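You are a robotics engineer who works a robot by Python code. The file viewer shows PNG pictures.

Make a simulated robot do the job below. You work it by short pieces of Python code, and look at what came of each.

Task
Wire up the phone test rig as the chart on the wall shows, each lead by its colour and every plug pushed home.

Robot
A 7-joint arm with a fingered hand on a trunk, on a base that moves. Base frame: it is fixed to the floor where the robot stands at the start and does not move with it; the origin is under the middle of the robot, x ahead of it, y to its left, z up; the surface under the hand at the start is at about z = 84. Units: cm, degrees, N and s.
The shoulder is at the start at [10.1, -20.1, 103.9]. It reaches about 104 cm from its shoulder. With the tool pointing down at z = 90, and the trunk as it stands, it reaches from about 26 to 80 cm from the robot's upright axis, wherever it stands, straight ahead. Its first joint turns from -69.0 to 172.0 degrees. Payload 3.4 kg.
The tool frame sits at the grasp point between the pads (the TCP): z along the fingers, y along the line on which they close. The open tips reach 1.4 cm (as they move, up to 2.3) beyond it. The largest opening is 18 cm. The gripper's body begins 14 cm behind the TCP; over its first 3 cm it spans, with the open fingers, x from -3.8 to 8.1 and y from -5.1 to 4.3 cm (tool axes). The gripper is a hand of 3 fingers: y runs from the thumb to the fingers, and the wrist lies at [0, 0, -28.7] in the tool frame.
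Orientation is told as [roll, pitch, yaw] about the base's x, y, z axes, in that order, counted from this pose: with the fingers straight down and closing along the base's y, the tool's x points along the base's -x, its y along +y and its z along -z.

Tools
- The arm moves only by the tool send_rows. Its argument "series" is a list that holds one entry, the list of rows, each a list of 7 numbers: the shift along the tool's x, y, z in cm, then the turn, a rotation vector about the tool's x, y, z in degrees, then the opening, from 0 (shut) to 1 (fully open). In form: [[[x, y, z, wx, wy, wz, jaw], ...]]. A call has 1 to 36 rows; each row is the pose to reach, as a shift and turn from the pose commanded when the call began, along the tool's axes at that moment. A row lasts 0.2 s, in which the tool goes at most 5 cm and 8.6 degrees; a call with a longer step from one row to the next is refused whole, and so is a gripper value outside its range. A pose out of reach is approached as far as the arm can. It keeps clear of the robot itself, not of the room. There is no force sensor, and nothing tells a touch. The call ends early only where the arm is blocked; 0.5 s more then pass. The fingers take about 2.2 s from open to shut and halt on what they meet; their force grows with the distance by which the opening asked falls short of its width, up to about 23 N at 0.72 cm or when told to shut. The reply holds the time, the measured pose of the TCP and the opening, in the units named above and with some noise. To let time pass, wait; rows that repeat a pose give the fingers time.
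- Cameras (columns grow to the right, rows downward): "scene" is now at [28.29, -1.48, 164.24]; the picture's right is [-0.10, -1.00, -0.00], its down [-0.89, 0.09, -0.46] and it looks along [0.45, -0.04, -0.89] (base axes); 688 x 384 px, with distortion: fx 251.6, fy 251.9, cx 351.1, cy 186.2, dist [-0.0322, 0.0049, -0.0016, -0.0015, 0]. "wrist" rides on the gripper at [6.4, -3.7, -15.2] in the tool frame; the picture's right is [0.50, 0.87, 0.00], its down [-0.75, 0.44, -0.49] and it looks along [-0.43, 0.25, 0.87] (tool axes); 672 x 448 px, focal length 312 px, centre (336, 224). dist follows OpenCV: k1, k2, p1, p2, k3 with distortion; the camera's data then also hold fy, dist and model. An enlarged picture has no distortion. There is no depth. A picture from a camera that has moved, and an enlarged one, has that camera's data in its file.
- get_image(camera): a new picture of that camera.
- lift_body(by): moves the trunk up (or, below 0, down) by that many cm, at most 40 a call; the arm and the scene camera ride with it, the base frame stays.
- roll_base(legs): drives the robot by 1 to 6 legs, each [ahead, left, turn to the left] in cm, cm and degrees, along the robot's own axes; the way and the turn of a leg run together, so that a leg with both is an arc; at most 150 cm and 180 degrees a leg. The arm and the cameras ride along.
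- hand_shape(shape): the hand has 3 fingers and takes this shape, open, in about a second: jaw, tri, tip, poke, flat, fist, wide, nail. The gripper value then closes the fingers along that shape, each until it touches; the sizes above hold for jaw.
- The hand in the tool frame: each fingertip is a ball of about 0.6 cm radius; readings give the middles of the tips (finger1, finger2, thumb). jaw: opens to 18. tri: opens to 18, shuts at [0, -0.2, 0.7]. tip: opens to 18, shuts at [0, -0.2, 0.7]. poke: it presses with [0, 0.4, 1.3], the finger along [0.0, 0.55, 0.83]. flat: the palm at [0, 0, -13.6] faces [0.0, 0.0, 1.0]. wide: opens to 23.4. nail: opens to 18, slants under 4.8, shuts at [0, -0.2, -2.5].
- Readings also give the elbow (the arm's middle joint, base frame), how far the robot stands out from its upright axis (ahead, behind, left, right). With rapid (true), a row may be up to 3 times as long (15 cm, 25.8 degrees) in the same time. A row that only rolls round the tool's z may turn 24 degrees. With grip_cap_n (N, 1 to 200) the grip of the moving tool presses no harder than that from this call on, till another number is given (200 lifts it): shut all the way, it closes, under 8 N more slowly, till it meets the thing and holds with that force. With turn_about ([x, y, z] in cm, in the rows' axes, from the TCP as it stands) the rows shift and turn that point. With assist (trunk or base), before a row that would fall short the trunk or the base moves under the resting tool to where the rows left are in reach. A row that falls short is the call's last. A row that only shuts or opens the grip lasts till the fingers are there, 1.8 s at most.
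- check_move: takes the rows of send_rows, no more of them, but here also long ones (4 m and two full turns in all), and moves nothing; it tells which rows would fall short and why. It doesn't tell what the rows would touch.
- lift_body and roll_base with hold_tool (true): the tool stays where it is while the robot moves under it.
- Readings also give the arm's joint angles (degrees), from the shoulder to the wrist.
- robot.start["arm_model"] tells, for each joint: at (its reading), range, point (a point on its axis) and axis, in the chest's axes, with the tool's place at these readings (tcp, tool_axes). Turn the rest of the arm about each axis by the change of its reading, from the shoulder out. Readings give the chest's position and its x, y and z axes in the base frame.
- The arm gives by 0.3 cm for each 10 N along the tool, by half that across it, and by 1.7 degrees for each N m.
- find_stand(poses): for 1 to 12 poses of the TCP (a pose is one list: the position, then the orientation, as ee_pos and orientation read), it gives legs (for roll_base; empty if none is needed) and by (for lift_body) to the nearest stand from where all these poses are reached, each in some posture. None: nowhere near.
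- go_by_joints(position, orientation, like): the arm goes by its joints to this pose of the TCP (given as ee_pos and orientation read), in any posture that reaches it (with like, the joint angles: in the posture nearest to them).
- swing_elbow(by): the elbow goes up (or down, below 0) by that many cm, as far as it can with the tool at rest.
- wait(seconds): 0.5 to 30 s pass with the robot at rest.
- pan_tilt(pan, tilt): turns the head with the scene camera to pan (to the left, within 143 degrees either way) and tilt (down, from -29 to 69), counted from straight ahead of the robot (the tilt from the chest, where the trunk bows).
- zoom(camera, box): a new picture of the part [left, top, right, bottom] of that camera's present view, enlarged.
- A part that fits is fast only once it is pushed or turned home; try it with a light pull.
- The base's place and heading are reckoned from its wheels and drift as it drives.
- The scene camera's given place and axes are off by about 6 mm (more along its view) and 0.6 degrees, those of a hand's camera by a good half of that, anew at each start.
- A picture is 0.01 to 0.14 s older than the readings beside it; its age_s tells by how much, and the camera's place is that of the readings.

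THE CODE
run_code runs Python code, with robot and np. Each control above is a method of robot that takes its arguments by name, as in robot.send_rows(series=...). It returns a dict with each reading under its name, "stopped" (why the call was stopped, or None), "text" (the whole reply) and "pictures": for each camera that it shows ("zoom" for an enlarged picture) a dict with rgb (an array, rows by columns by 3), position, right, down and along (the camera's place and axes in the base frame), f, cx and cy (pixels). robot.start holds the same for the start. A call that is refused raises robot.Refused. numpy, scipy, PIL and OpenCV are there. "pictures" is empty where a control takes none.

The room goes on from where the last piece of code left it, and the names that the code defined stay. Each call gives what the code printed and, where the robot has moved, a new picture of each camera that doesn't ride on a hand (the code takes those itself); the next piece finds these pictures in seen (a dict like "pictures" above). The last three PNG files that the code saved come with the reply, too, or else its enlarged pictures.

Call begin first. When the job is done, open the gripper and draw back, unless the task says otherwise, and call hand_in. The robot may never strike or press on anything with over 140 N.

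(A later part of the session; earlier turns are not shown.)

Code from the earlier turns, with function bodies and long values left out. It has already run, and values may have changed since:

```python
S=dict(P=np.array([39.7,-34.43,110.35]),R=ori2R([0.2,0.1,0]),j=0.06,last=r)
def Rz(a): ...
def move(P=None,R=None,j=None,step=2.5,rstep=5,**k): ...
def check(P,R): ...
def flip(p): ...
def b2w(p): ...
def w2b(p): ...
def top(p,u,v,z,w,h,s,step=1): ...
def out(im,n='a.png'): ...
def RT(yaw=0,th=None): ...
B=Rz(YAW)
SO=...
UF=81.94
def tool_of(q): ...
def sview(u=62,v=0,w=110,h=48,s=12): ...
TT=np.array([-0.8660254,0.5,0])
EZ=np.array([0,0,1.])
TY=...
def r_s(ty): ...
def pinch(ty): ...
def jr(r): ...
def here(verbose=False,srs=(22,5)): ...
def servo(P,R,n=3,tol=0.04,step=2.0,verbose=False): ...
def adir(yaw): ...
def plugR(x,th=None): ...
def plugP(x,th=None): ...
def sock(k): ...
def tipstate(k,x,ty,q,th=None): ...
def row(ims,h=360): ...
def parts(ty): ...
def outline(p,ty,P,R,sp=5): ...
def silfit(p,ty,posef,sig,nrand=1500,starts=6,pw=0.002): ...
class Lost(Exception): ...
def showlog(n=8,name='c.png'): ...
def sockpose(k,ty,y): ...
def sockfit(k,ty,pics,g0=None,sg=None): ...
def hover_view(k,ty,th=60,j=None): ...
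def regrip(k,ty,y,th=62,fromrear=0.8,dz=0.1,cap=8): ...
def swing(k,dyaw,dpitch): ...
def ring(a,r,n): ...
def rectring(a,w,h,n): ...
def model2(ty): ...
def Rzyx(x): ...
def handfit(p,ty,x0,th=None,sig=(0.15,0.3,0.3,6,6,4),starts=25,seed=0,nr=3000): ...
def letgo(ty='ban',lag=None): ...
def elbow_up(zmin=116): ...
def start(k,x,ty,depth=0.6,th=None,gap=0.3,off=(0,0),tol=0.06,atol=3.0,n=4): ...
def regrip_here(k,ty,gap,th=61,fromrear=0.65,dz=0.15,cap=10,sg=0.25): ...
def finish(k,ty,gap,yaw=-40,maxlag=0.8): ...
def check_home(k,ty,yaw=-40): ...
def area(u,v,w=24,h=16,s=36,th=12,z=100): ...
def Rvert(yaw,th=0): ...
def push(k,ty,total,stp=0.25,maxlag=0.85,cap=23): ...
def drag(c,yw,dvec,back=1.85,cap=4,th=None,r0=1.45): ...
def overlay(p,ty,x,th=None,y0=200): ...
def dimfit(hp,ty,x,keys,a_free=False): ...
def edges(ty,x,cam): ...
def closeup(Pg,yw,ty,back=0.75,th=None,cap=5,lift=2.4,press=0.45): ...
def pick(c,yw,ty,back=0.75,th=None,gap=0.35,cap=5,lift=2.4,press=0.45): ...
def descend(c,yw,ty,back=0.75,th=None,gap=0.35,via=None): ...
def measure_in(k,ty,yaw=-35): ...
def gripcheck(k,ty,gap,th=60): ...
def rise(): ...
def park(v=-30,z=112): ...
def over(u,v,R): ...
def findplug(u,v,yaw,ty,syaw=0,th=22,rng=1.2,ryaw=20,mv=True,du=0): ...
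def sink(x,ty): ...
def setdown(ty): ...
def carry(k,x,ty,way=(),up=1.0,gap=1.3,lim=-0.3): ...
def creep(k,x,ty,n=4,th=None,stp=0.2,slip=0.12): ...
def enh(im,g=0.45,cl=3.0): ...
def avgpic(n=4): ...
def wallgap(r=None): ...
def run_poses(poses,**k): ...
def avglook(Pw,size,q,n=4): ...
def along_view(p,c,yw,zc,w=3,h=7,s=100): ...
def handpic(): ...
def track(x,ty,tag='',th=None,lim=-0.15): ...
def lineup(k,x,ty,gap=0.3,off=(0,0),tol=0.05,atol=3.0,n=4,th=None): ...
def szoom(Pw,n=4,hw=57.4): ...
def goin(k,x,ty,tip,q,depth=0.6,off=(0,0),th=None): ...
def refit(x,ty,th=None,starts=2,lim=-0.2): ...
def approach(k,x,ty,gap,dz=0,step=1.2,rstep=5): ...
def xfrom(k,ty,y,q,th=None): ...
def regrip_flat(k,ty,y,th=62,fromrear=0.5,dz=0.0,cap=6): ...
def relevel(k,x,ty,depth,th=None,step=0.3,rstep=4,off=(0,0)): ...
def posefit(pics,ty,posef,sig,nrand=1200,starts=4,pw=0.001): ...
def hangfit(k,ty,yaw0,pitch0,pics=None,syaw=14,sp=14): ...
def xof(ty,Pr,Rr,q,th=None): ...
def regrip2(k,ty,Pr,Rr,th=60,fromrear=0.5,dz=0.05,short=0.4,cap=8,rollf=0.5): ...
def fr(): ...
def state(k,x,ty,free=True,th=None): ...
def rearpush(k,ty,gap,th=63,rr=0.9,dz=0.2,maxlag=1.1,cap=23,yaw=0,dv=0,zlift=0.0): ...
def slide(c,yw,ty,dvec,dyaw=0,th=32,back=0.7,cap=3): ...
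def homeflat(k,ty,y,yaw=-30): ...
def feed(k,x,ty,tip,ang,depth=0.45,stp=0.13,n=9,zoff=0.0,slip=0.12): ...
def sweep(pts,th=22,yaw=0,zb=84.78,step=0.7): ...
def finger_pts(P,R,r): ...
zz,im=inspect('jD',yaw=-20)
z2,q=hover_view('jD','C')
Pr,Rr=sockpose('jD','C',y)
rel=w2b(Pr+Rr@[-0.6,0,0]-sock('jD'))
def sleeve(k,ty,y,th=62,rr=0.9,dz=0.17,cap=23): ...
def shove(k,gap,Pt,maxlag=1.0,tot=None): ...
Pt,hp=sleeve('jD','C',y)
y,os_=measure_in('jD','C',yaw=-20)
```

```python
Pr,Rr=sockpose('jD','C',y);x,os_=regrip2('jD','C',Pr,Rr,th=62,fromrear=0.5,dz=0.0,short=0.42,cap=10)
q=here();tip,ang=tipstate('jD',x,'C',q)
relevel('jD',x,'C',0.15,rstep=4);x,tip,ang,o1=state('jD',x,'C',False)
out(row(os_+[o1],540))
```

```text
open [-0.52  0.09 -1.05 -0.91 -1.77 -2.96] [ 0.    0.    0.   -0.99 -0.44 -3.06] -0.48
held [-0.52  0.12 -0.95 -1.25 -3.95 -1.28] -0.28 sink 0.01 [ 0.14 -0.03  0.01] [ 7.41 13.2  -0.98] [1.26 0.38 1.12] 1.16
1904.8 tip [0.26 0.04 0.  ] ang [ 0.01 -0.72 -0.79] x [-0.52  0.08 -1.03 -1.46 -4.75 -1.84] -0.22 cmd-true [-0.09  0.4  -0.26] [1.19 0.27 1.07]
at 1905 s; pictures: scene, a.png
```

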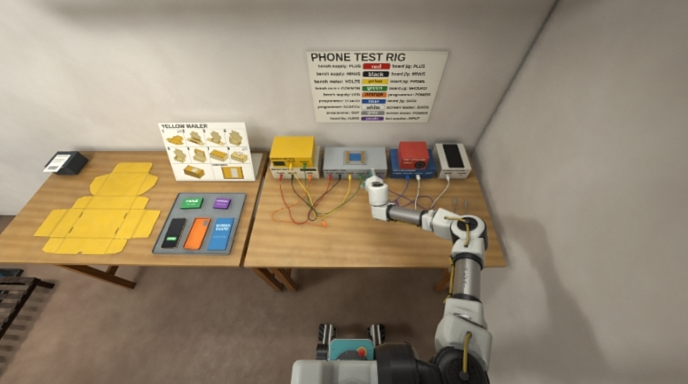

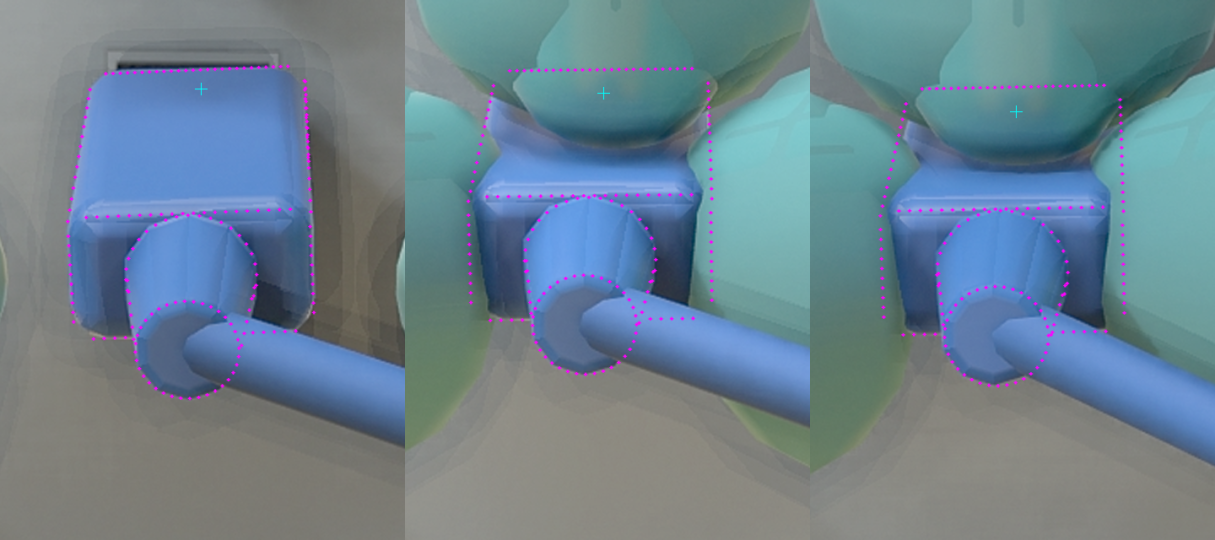

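```python
def press(k,x,ty,ang,n=6,maxlag=0.55,stp=0.17,slip=0.27):
    ims=[];e0=w2b(S['P']-tool_of(here())[0])[0];z0=x[2]
    for i in range(n):
        move(S['P']+b2w([stp,np.clip(np.radians(ang[0])*2.0,-.1,.1),np.clip(np.radians(ang[1])*2.2+0.03,-.12,.14)]));x,tip,ang,o2=state(k,x,ty,False);ims.append(o2)
        lag=w2b(S['P']-tool_of(here())[0])[0]-e0
        if lag>maxlag or tip[0]>TY[ty]['pin']+0.15 or x[2]<z0-slip: break
    return x,lag,ims
x,lag,ims=press('jD',x,'C',ang);out(row(ims[-4:],500))
```

```text
1905.3 tip [ 0.28  0.06 -0.03] ang [ 0.03 -1.03 -0.03] x [-0.52  0.09 -1.04 -1.38 -4.87 -1.03] -0.22 cmd-true [ 0.06  0.39 -0.26] [1.31 0.27 1.07]
1906.0 tip [0.35 0.01 0.01] ang [ 0.53  2.85 -0.48] x [-0.52 -0.01 -1.14 -0.79 -0.96 -1.44] -0.24 cmd-true [ 0.16  0.38 -0.19] [1.2  0.15 1.16]
1906.6 tip [ 0.43  0.06 -0.01] ang [ 1.21  2.23 -0.67] x [-0.52 -0.02 -1.14 -0.09 -1.47 -1.6 ] -0.24 cmd-true [ 0.25  0.37 -0.07] [1.24 0.21 1.16]
1907.1 tip [ 0.48  0.1  -0.03] ang [ 1.19 -0.   -0.53] x [-0.52  0.   -1.1  -0.16 -3.64 -1.46] -0.23 cmd-true [ 0.36  0.4  -0.02] [1.24 0.21 1.16]
1907.6 tip [ 0.57  0.12 -0.07] ang [ 1.26 -2.84 -0.75] x [-0.52 -0.01 -1.08 -0.16 -6.4  -1.64] -0.22 cmd-true [ 0.44  0.41 -0.09] [1.24 0.21 1.16]
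1908.4 tip [ 0.74  0.21 -0.05] ang [ 2.55  0.47 -1.02] x [-0.52 -0.04 -1.17  1.17 -3.09 -1.81] -0.23 cmd-true [ 0.45  0.41 -0.09] [1.16 0.22 1.27]
at 1908 s; pictures: scene, a.png
```

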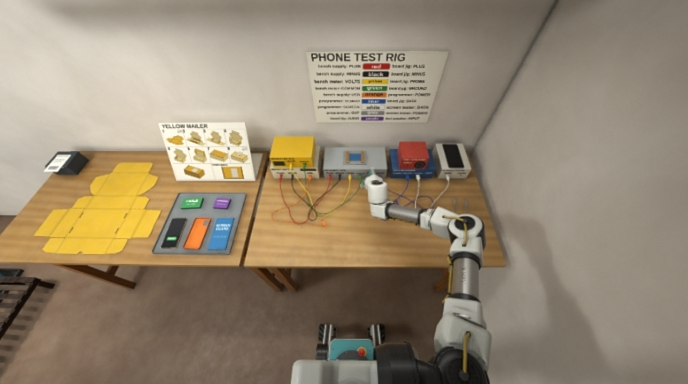

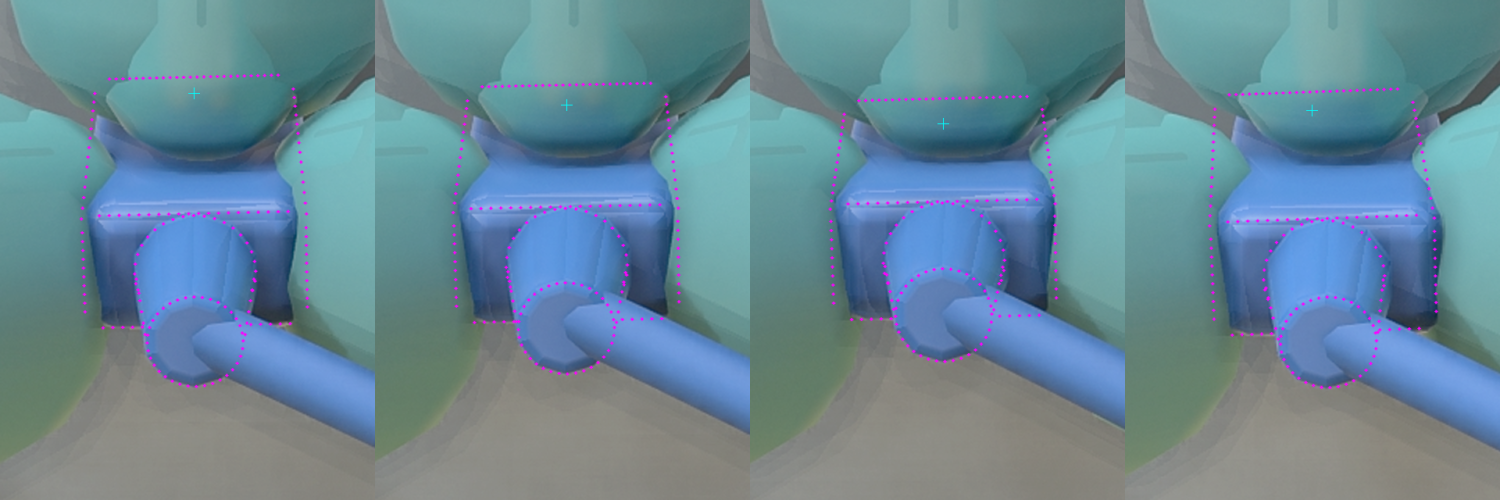

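```python
move(S['P']+b2w([-0.35,0,-0.08]));move(j=jr(r_s('C')+0.3),grip_cap_n=5);S['last']=robot.wait(seconds=0.5);hp=handpic()
move(S['P']+b2w([-0.7,0,1.5]),step=0.5);move(S['P']+b2w([-1,0,3]),step=1.2)
y,os_=measure_in('jD','C',yaw=-20);out(row([enh(o,.7,1.5) for o in os_],448),'b.png')
if abs(y[1])<4.5 and abs(y[2])<5.5: homeflat('jD','C',y,yaw=-20)
```

```text
in socket: gap,yaw,pitch [ 0.08 -2.18 -0.72] -0.386
[[0.45, 0.44, 0.58], [-0.47, 0.3, 0.59], [-0.05, -0.62, 0.71]] 0.3
rearpush tot 0.31 [(0.06, 0.16), (0.22, 0.22), (0.39, 0.27), (0.38, 0.5), (1.03, 0.07)] [-0.01  0.04] [[0.89, 0.78, 0.83], [-0.75, 0.48, 0.79], [-0.03, -1.19, 0.78]]
jD gap -0.13 0.36
at 1938 s; pictures: scene, b.png, a.png, c.png
```

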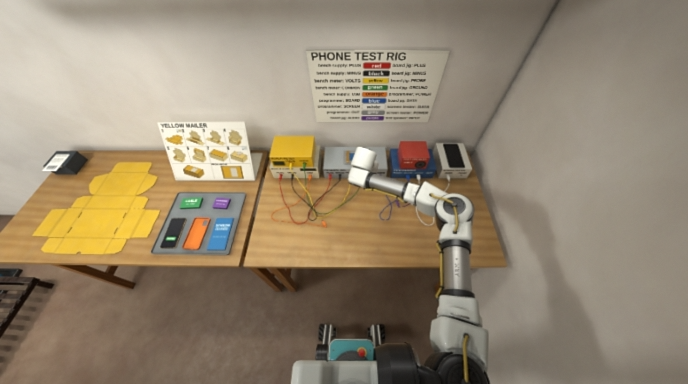

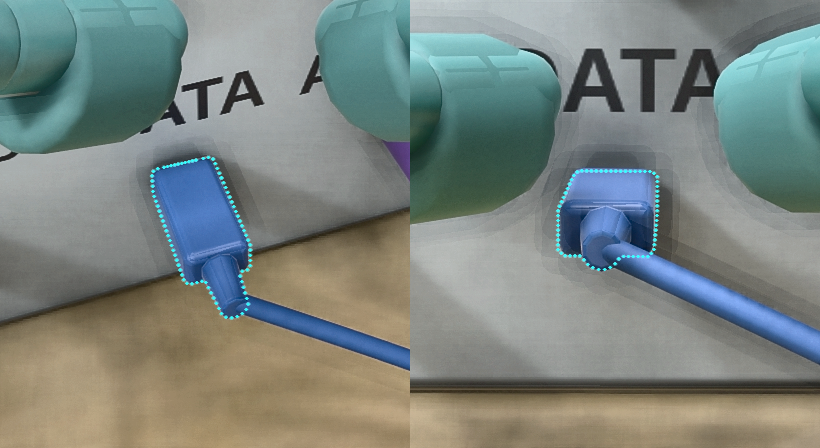

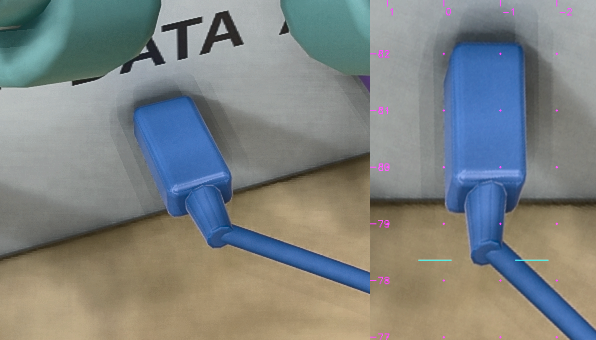

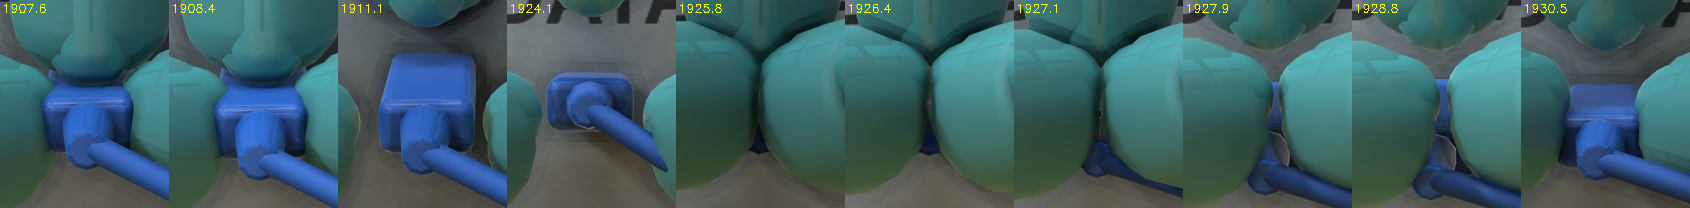

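```python
move(b2w([72,-3,100]),RT(0,30),step=2.5,rstep=6);move(b2w([66,-22,108]),RT(-10,35),step=4,rstep=6);S['last']=robot.wait(seconds=0.5);elbow_up(122);print(wallgap())
out(sview(u=62,v=8,w=90,h=44,s=16))
```

```text
11.446432947664547
at 1942 s; pictures: scene, a.png
```

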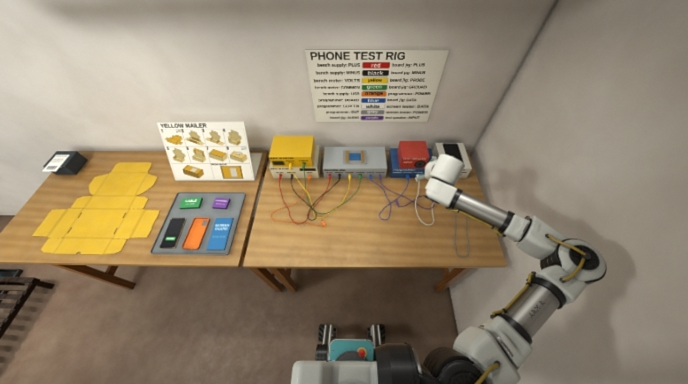

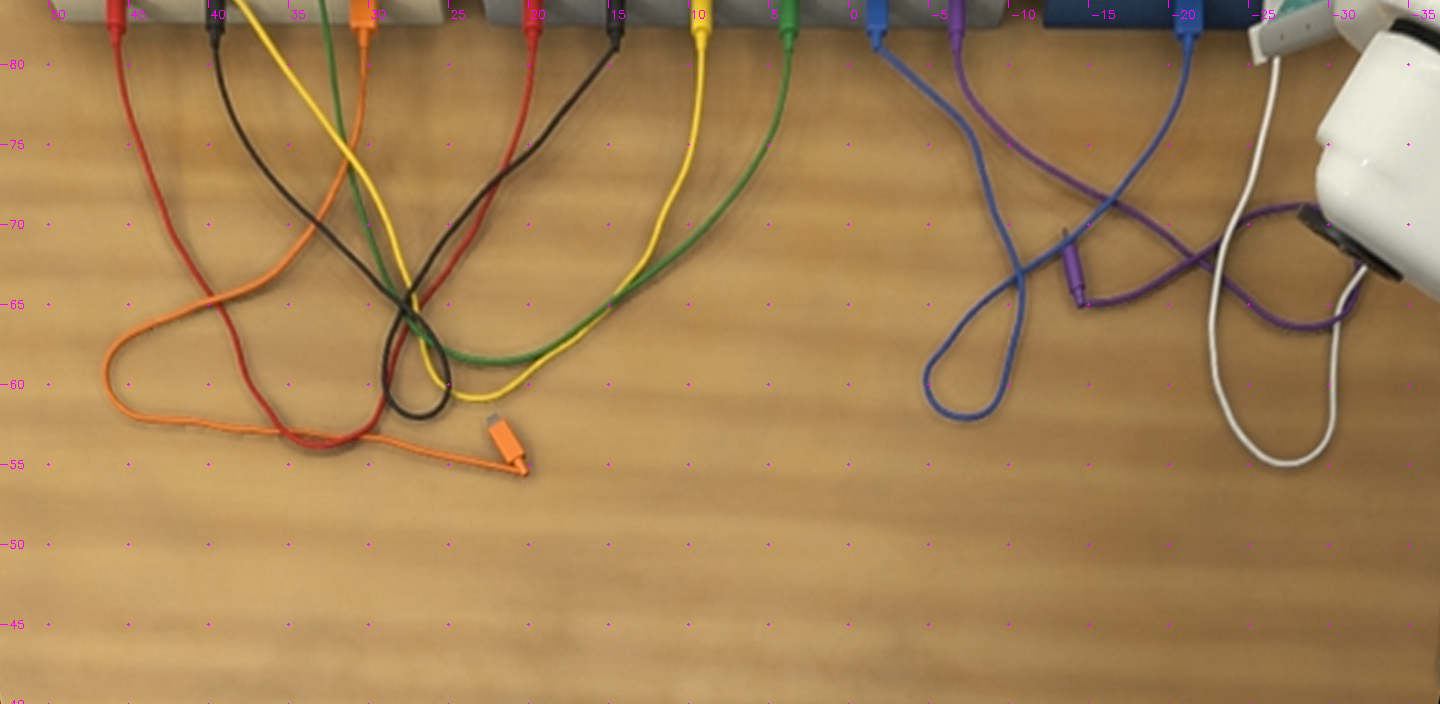

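```python
c,yw,o=findplug(56.3,21.3,25,'C',syaw=10,du=1);print(wallgap(),S['last']['joint angles'])
q=here();z=avglook(b2w([58,26,84.5]),16,q,2);out(row([o,top(z,60,27,84.5,20,13,40,2)],500))
```

```text
plug [55.85 21.85] 31.1 -0.415
40.03648882878325 [96.0, 11.2, -106.1, 103.2, 67.8, -72.1, 27.9]
at 1946 s; pictures: scene, a.png
```

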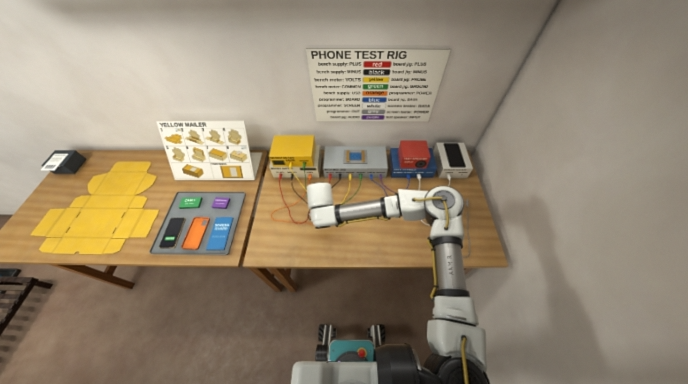

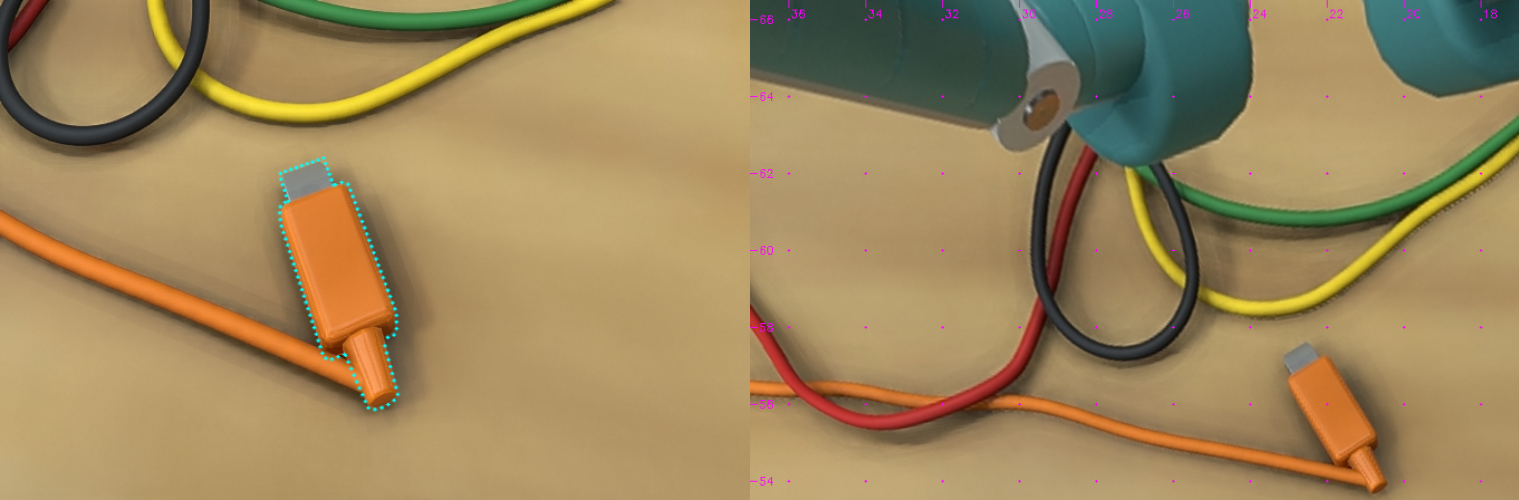

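```python
w=sweep([(56.2,24.7),(56.2,20.0)],zb=84.7,step=0.5)
move(b2w([57,19,95.5]),RT(-10,22),j=jr(2.0),step=2.5,rstep=6);S['last']=robot.wait(seconds=0.5)
q=here();z=avglook(b2w([56,20,84.5]),12,q,2);out(row([w,top(z,56.5,20,84.5,14,10,48,1)],480))
```

```text
at 1957 s; pictures: scene, a.png
```

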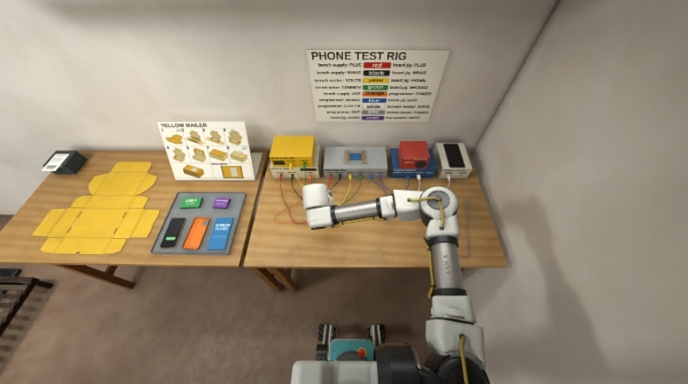

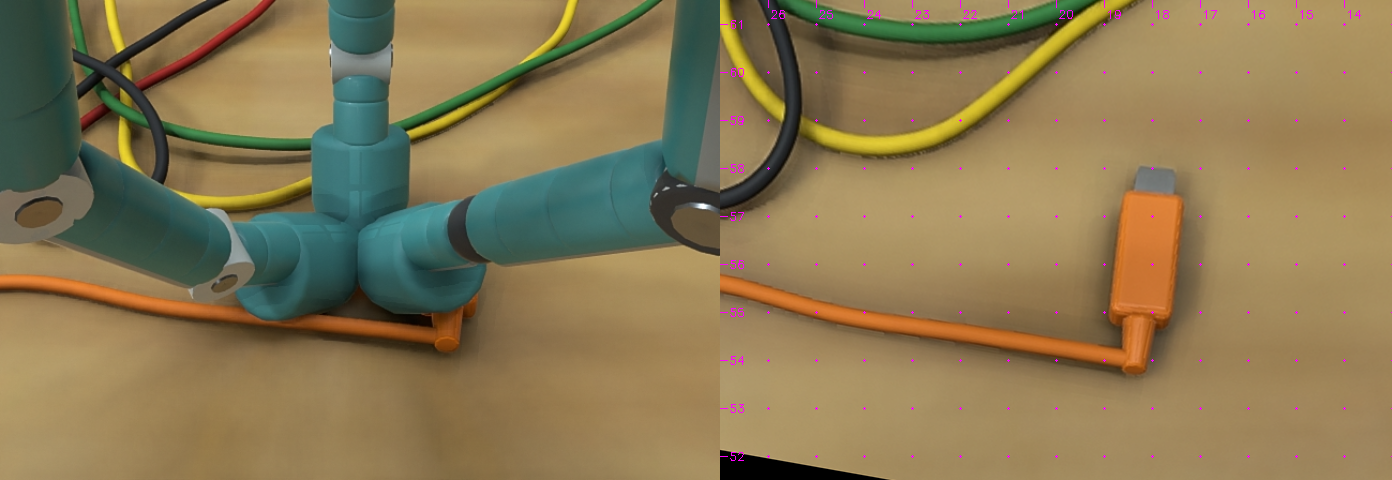

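```python
w=sweep([(57.4,20.8),(57.3,17.9)],zb=84.7,step=0.5)
move(b2w([57,16.5,95.5]),RT(-20,22),j=jr(2.0),step=2.5,rstep=6);S['last']=robot.wait(seconds=0.5)
c,yw,o=findplug(55.9,16.6,-25,'C',mv=False,rng=1.2,ryaw=25);out(o)
```

```text
plug [55.6  16.72] -44.1 -0.374
at 1968 s; pictures: scene, a.png
```

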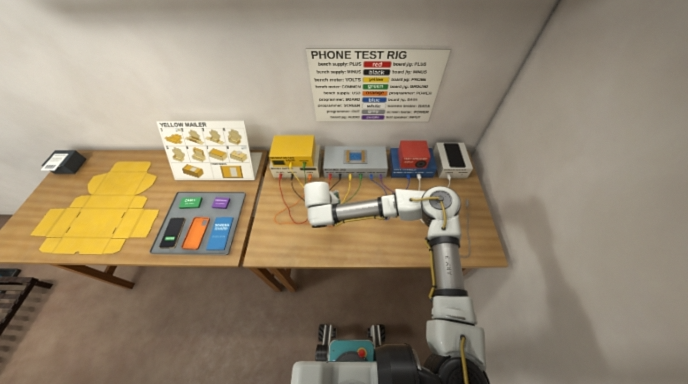

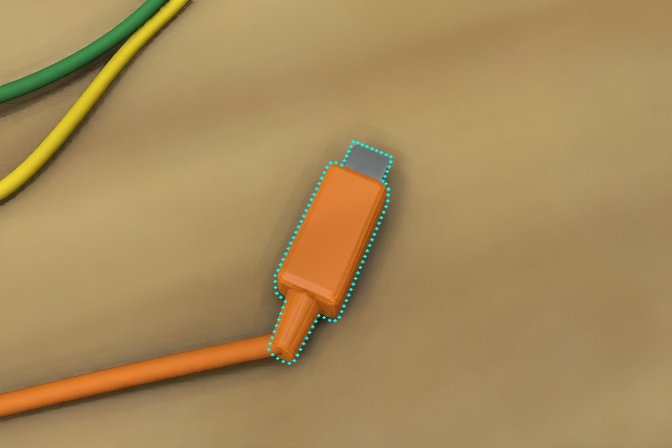

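```python
x,o2=pick(c,yw,'C',cap=4,lift=1.5);print(sink(x,'C'))
zc=w2b(S['P'])[2]
for w_,yw_ in (((48,22),-40),((44,19),-40),((45,10),-45)):
    print(check(b2w([*w_,zc]),RT(yw_))[:22])
    move(b2w([*w_,zc]),RT(yw_),step=1.4,rstep=5)
    if not S['ok']: break
    x=track(x,'C',str(w_))
    if sink(x,'C')<-0.45: setdown('C')
showlog(5);out(sview(u=62,v=22,w=60,h=44,s=14))
```

```text
open [ 0.    0.01  0.05 -0.14 -0.14 -0.01] -0.459
closed [-0.19 -0.05 -0.17] [[0.98, 0.83, 0.62], [-0.53, 0.4, 0.44], [0.03, -1.09, 0.62]] 1.45
lifted 1982.5 x [-0.42  0.04 -1.32  0.11 -2.11  0.77] -0.337 [[1.12, 0.68, 0.7], [-0.77, 0.5, 0.4], [0.03, -1.27, 0.75]] 1.5
-0.33344741711432846
every row is in reach

(48, 22) 1984.3 [ 0.04 -1.31  0.18 -2.16  0.63] -0.329 sink -0.33 1.5
every row is in reach

(44, 19) 1985.9 [ 0.04 -1.31  0.   -2.29  0.72] -0.329 sink -0.33 1.5
every row is in reach

(45, 10) 1987.8 [ 0.04 -1.31  0.12 -2.6   1.1 ] -0.314 sink -0.34 1.5
at 1988 s; pictures: scene, c.png, a.png
```

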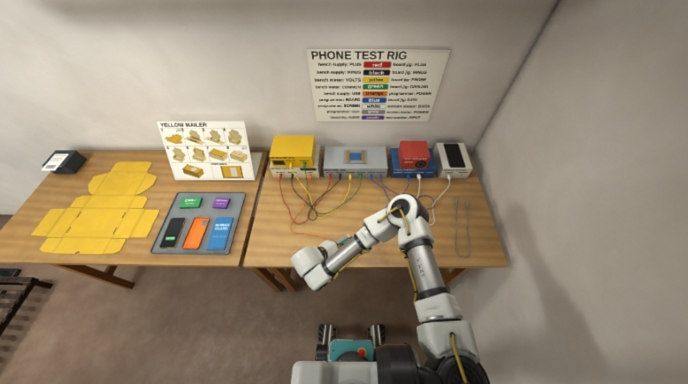

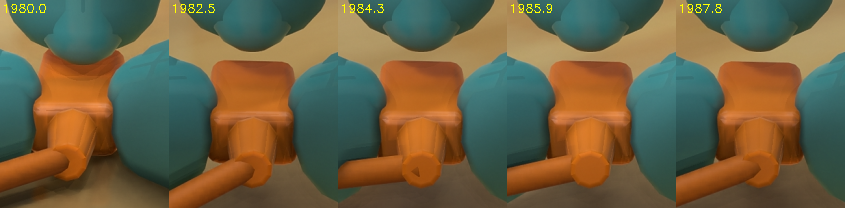

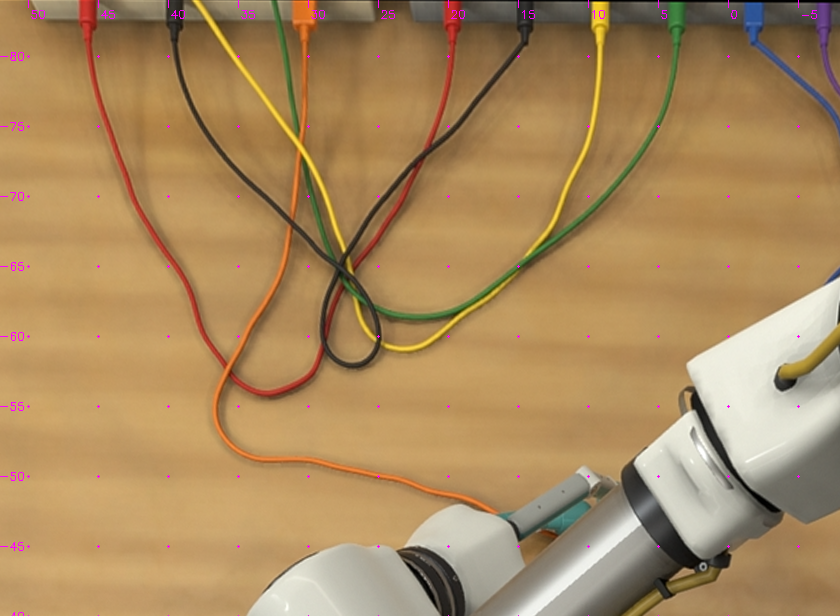

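```python
for w_,yw_ in (((50,1),-50),((57,-2),-50)):
    move(b2w([*w_,zc]),RT(yw_),step=1.3,rstep=5)
    if not S['ok']: break
    x=track(x,'C',str(w_))
    if sink(x,'C')<-0.45: setdown('C')
showlog(3);out(sview(u=62,v=18,w=60,h=44,s=14))
```

```text
(50, 1) 1989.8 [ 0.12 -1.29 -0.03 -2.99 -0.64] -0.331 sink -0.32 1.46
(57, -2) 1991.8 [ 0.14 -1.27 -1.68 -2.88 -0.38] -0.328 sink -0.29 1.45
at 1992 s; pictures: scene, c.png, a.png
```

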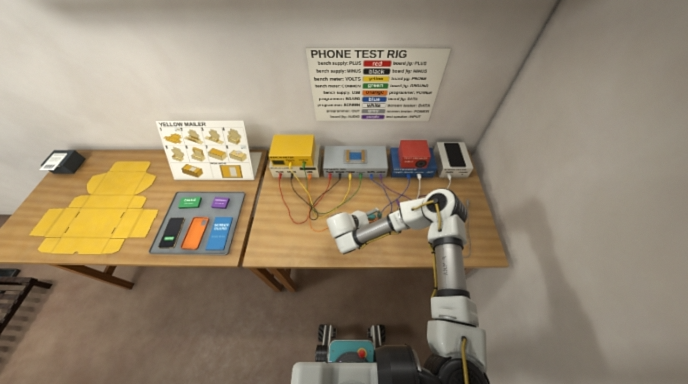

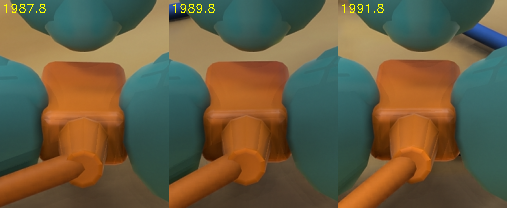

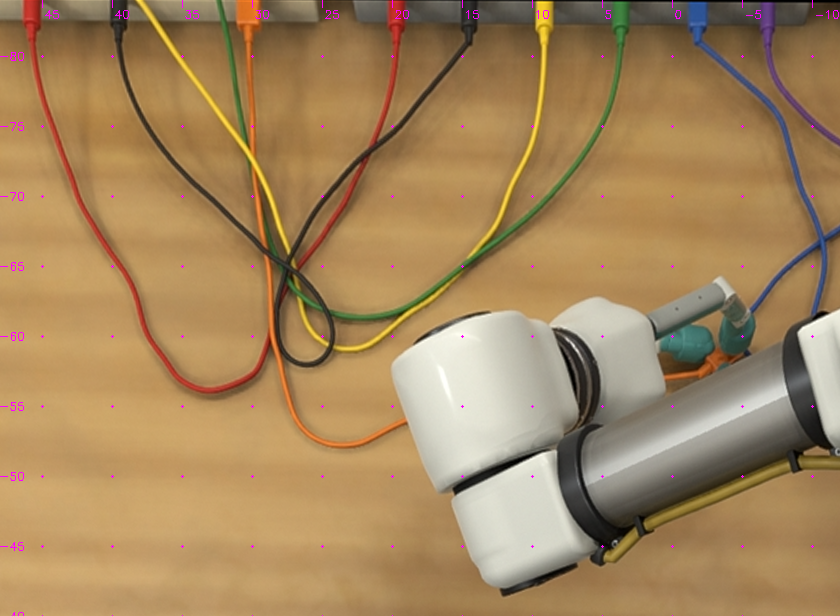

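```python
for w_,yw_ in (((54,-7),-55),((54,-11.5),-55)):
    move(b2w([*w_,zc+0.3]),RT(yw_),step=0.9,rstep=5)
    if not S['ok']: break
    x=track(x,'C',str(w_))
    if sink(x,'C')<-0.45: setdown('C')
showlog(3);out(sview(u=62,v=18,w=66,h=44,s=14))
```

```text
(54, -7) 1993.8 [ 0.07 -1.29 -0.97 -2.95  0.23] -0.331 sink -0.32 1.56
(54, -11.5) 1995.3 [ 0.07 -1.29 -1.18 -3.13 -0.1 ] -0.317 sink -0.32 1.56
at 1995 s; pictures: scene, c.png, a.png
```

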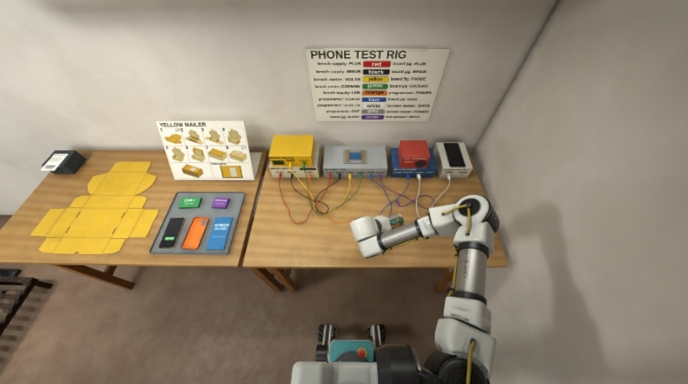

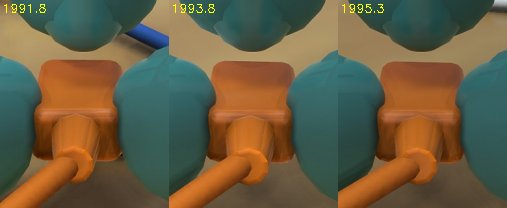

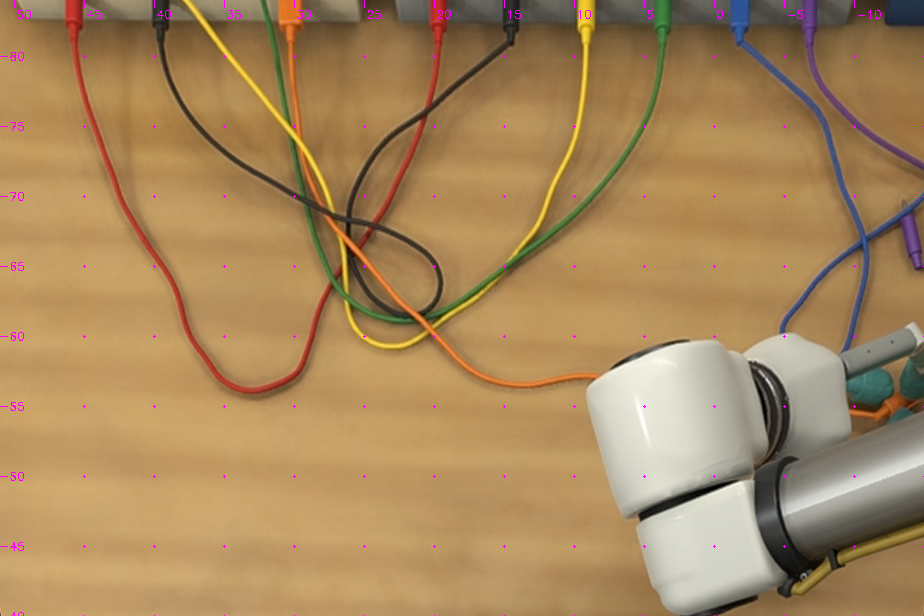

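```python
for w_,yw_ in (((61,-14.5,88.3),-55),((68,-17,88.6),-55),((73,-18,89.3),-50)):
    move(b2w(w_),RT(yw_),step=1.0,rstep=5)
    if not S['ok']: break
    x=track(x,'C',str(w_))
    if sink(x,'C')<-0.42: break
showlog(4);out(sview(u=66,v=14,w=74,h=36,s=14))
```

```text
(61, -14.5, 88.3) 1997.4 [ 0.06 -1.28 -1.57 -3.01  0.66] -0.305 sink -0.31 1.56
(68, -17, 88.6) 1999.6 [ 0.07 -1.3  -0.73 -3.69 -0.54] -0.316 sink -0.34 1.56
(73, -18, 89.3) 2001.3 [ 0.09 -1.29 -1.78 -3.67 -0.6 ] -0.295 sink -0.33 1.56
at 2001 s; pictures: scene, c.png, a.png
```

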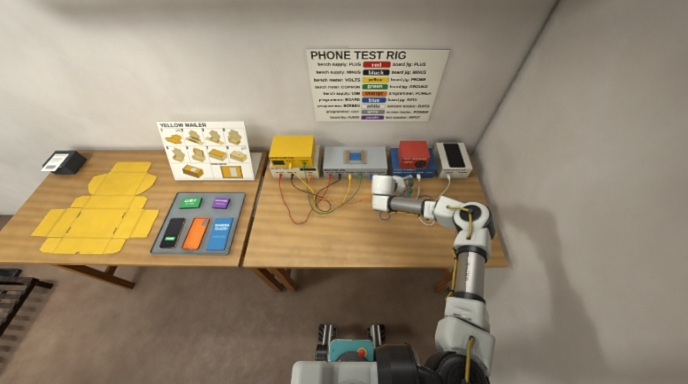

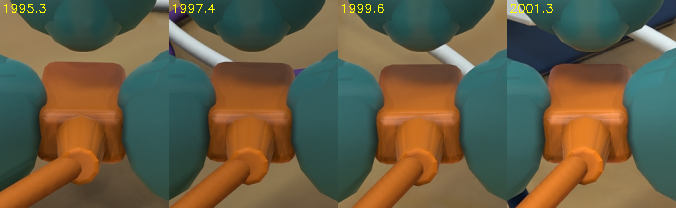

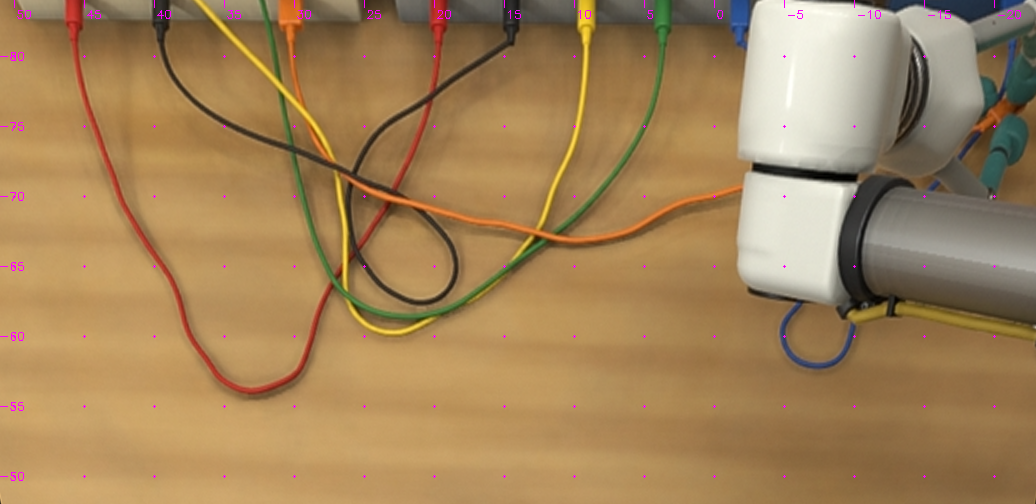

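```python
move(b2w([66.5,-13.6,89.8]),RT(8,48),step=1.2,rstep=6);x=track(x,'C');print(wallgap())
c2,yw2,o=findplug(66.4,-13.6,12,'jack',mv=False,rng=0.8,ryaw=12);out(o);print(S['last']['clock'])
```

```text
2003.8 [ 0.09 -1.28 -1.39 -3.95 -0.08] -0.389 sink -0.32 1.48
11.936488828783247
plug [ 66.7  -13.26] 12.6 -0.41
2003.8
at 2004 s; pictures: scene, a.png
```

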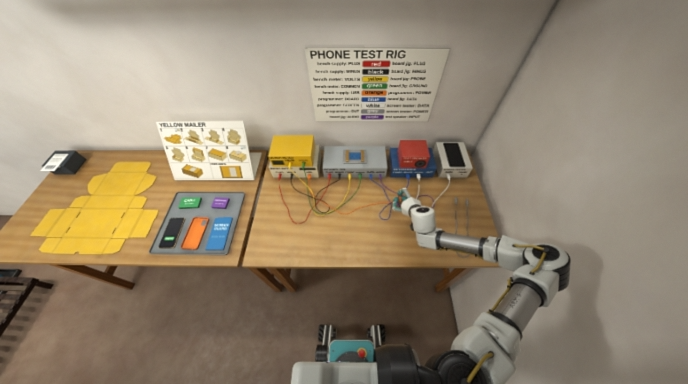

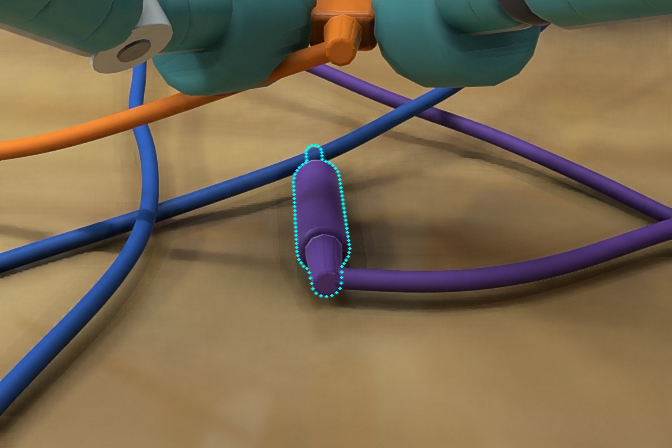

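```python
def plugto(x,ty,Pr,Rr,step=1.0):
    q=here();Pm,Rm=tool_of(q);R=Rr@plugR(x).T;P=Pr-R@plugP(x);move(S['P']+P-Pm,R@Rm.T@S['R'],step=step,rstep=4)
Rr=B@Rz(yw2);Pr=b2w([*c2,85.34])-1.1*adir(yw2)
plugto(x,'C',Pr+[0,0,0.8],Rr);x=track(x,'C');plugto(x,'C',Pr+[0,0,0.1],Rr,step=0.5);ims=[]
for dz in (0.3,0.2,0.15,0.12):
    move(S['P']-[0,0,dz],step=0.3);hp=handpic();x,res=handfit(hp,'C',x,sig=(1e-4,0.15,0.2,5,6,4),starts=3,nr=700);q=here();Pt,Rt=tool_of(q)
    print('pinch',w2b(Pt+Rt@pinch('C')),x,round(res[0][0],2),'sink',round(sink(x,'C'),2),fr());ims.append(overlay(hp,'C',x,y0=250))
    if sink(x,'C')>0.0 or res[0][0]>-0.2: break
out(row(ims,480))
```

```text
2005.0 [ 0.11 -1.27 -0.02 -4.36  0.72] -0.377 sink -0.31 1.39
pinch [ 66.05 -13.52  85.46] [-0.42  0.15 -1.14 -4.67 -4.62  4.23] -0.33 sink -0.19 [1.17 0.76 1.22]
pinch [ 66.01 -13.53  85.3 ] [-0.42  0.15 -0.97 -4.3  -4.7   4.77] -0.31 sink -0.02 [1.23 0.76 1.22]
pinch [ 66.   -13.54  85.2 ] [-0.42  0.17 -0.87 -4.35 -4.62  4.76] -0.3 sink 0.09 [1.12 0.59 1.12]
at 2007 s; pictures: scene, a.png
```

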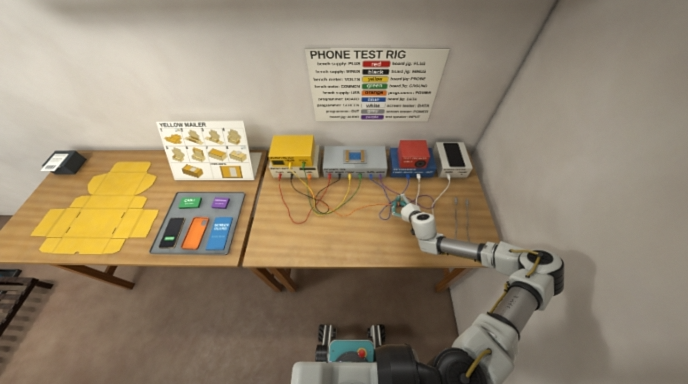

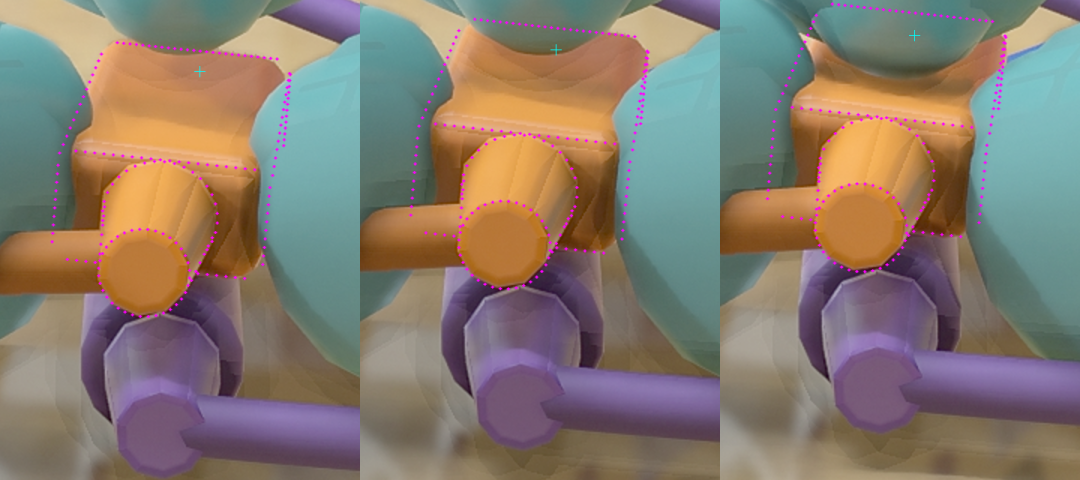

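```python
move(j=jr(1.02),grip_cap_n=10);S['last']=robot.wait(seconds=0.5)
move(S['P']+[0,0,1.2],step=0.5);move(b2w([68,-14,89.2]),step=1.2);hp=handpic();x,res=handfit(hp,'C',x,sig=(1e-4,0.2,0.25,6,7,5),starts=4,nr=1000);print(x,res[0][0],sink(x,'C'),fr());o0=overlay(hp,'C',x)
move(b2w([75.5,-14.2,89.0]),RT(0,49),step=1.3);x=track(x,'C')
approach('pP',x,'C',0.6)
x,hp,tip,q=lineup('pP',x,'C',gap=0.35,n=3,atol=1.8,tol=0.05);o1=overlay(hp,'C',x);print(fr(),sink(x,'C'))
out(row([o0,o1],560))
```

```text
[-0.42  0.2  -0.98 -5.29 -6.39  5.94] -0.2711110592210032 -0.04357277022831907 [1.16 0.58 1.09]
 2012.4 [  0.17  -0.99  -6.51 -11.53   5.  ] -0.247 sink -0.11 0.99
al 2013.5 [-0.58  0.15 -0.01] [ 0.2  -0.07 -0.25] [  0.26  -0.96  -6.33 -11.85   5.12] -0.25
al 2015.9 [-0.35 -0.01 -0.02] [-0.43  0.06 -1.41] [  0.24  -0.98  -6.99 -11.77   3.82] -0.27
[1.27 0.58 1.09] -0.09316777991945835
at 2017 s; pictures: scene, a.png
```

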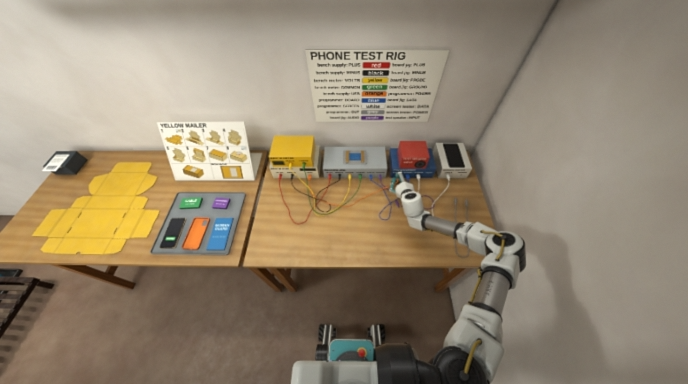

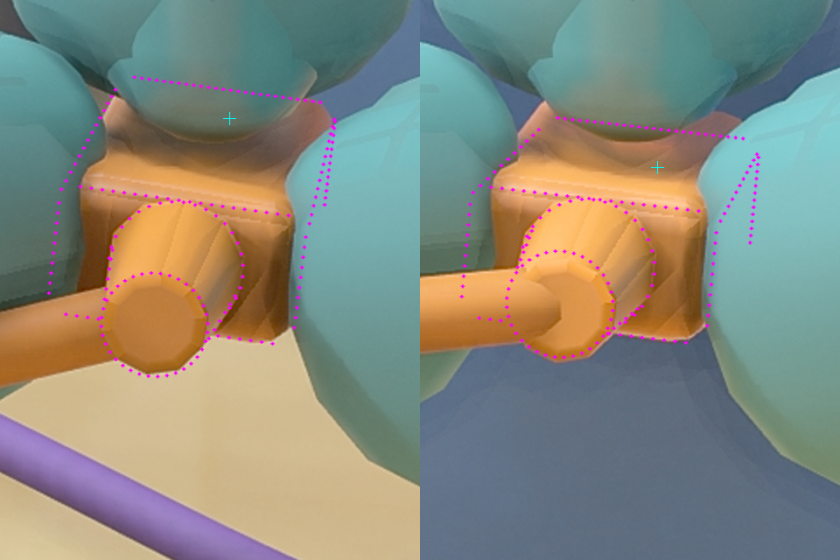

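```python
hp=avgpic(3);q=here();ims=[];cand=[]
for p0 in (-7,-9.5,-12):
    x0=x.copy();x0[4]=p0;x0[0]=-0.37;x2,res=handfit(hp,'C',x0,sig=(1e-4,0.1,0.1,3,2,3),starts=4,nr=700);print(x2,round(res[0][0],3),*tipstate('pP',x2,'C',q));ims.append(overlay(hp,'C',x2));cand.append((res[0][0],x2))
out(row(ims,600));print(S['last']['clock'])
```

```text
[ -0.37   0.3   -0.98  -6.59 -11.21   3.09] -0.217 [-0.31  0.07  0.01] [ 0.01  0.58 -2.22]
[ -0.37   0.25  -0.98  -6.31 -11.41   3.6 ] -0.266 [-0.31  0.03  0.  ] [ 0.26  0.36 -1.77]
[ -0.37   0.25  -0.98  -5.65 -11.69   4.05] -0.269 [-0.31  0.07 -0.02] [ 0.88  0.02 -1.46]
2015.9
at 2021 s; pictures: a.png
```

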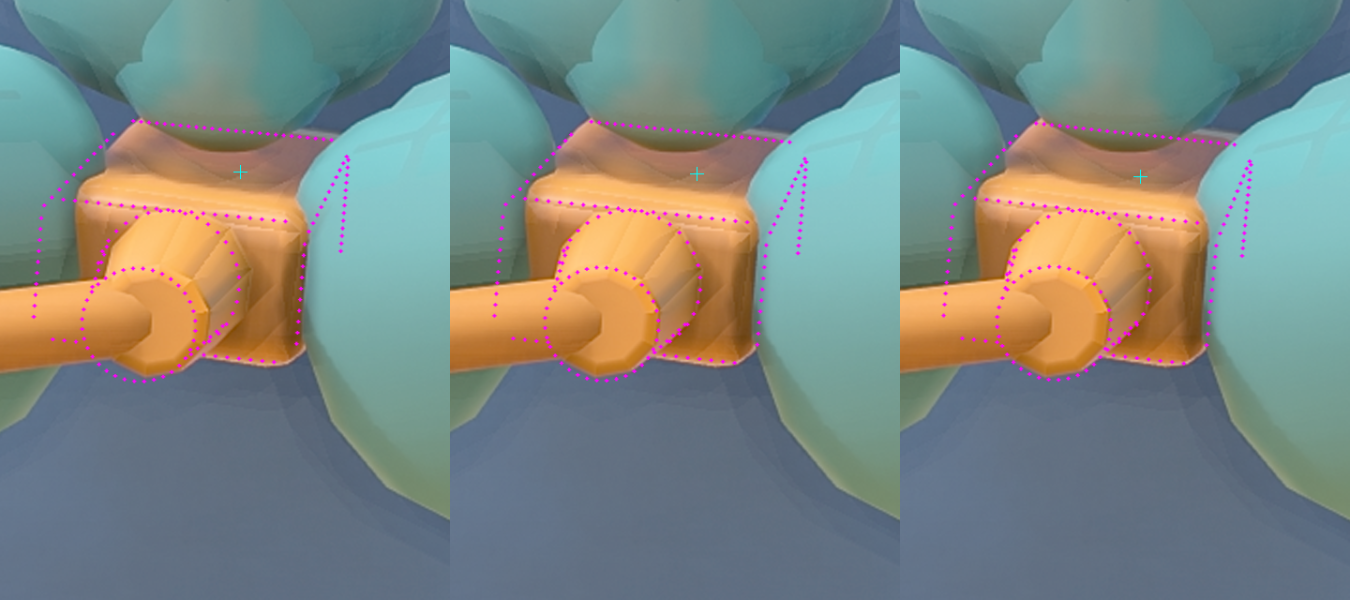

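```python
x=cand[2][1];x[3]=-6.0;x,tip,ang,o0=state('pP',x,'C',False)
x,tip,ang,ims=feed('pP',x,'C',tip,ang,depth=0.3,n=6,slip=0.25);out(row(ims[-4:],500))
```

```text
2015.9 tip [-0.31  0.03 -0.07] ang [ 0.09 -1.26  1.08] x [ -0.37   0.25  -0.96  -6.33 -13.04   6.45] -0.27 cmd-true [0.03 0.29 0.02] [1.27 0.58 1.09]
2027.9 tip [-0.21 -0.02  0.07] ang [-0.78 -0.86  2.15] x [  0.25  -0.96  -7.27 -12.76   7.32] -0.27 lag 0.0 [1.27 0.58 1.09] False
2028.4 tip [-0.16 -0.01  0.07] ang [-0.38  0.97  3.16] x [  0.24  -0.97  -7.04 -10.85   8.39] -0.26 lag 0.01 [1.27 0.58 1.09] True
2028.9 tip [-0.08  0.01  0.07] ang [0.98 1.34 2.25] x [  0.24  -0.99  -5.71 -10.35   7.73] -0.27 lag 0.08 [1.18 0.58 1.09] True
2029.7 tip [0.1  0.01 0.03] ang [ 1.04 -1.57  2.31] x [  0.22  -0.98  -5.36 -13.22   7.83] -0.27 lag 0.06 [1.18 0.34 1.09] True
2030.6 tip [ 0.15 -0.11 -0.49] ang [ -0.39 -10.13   0.67] x [  0.18  -0.96  -5.98 -21.85   6.15] -0.26 lag 0.12 [1.18 0.28 1.09] True
2031.4 tip [ 0.5   0.24 -0.86] ang [  5.1  -10.65  -3.67] x [  0.25  -1.14  -0.1  -21.81   3.04] -0.23 lag -0.06 [1.  0.6 0.9] True
at 2031 s; pictures: scene, a.png
```

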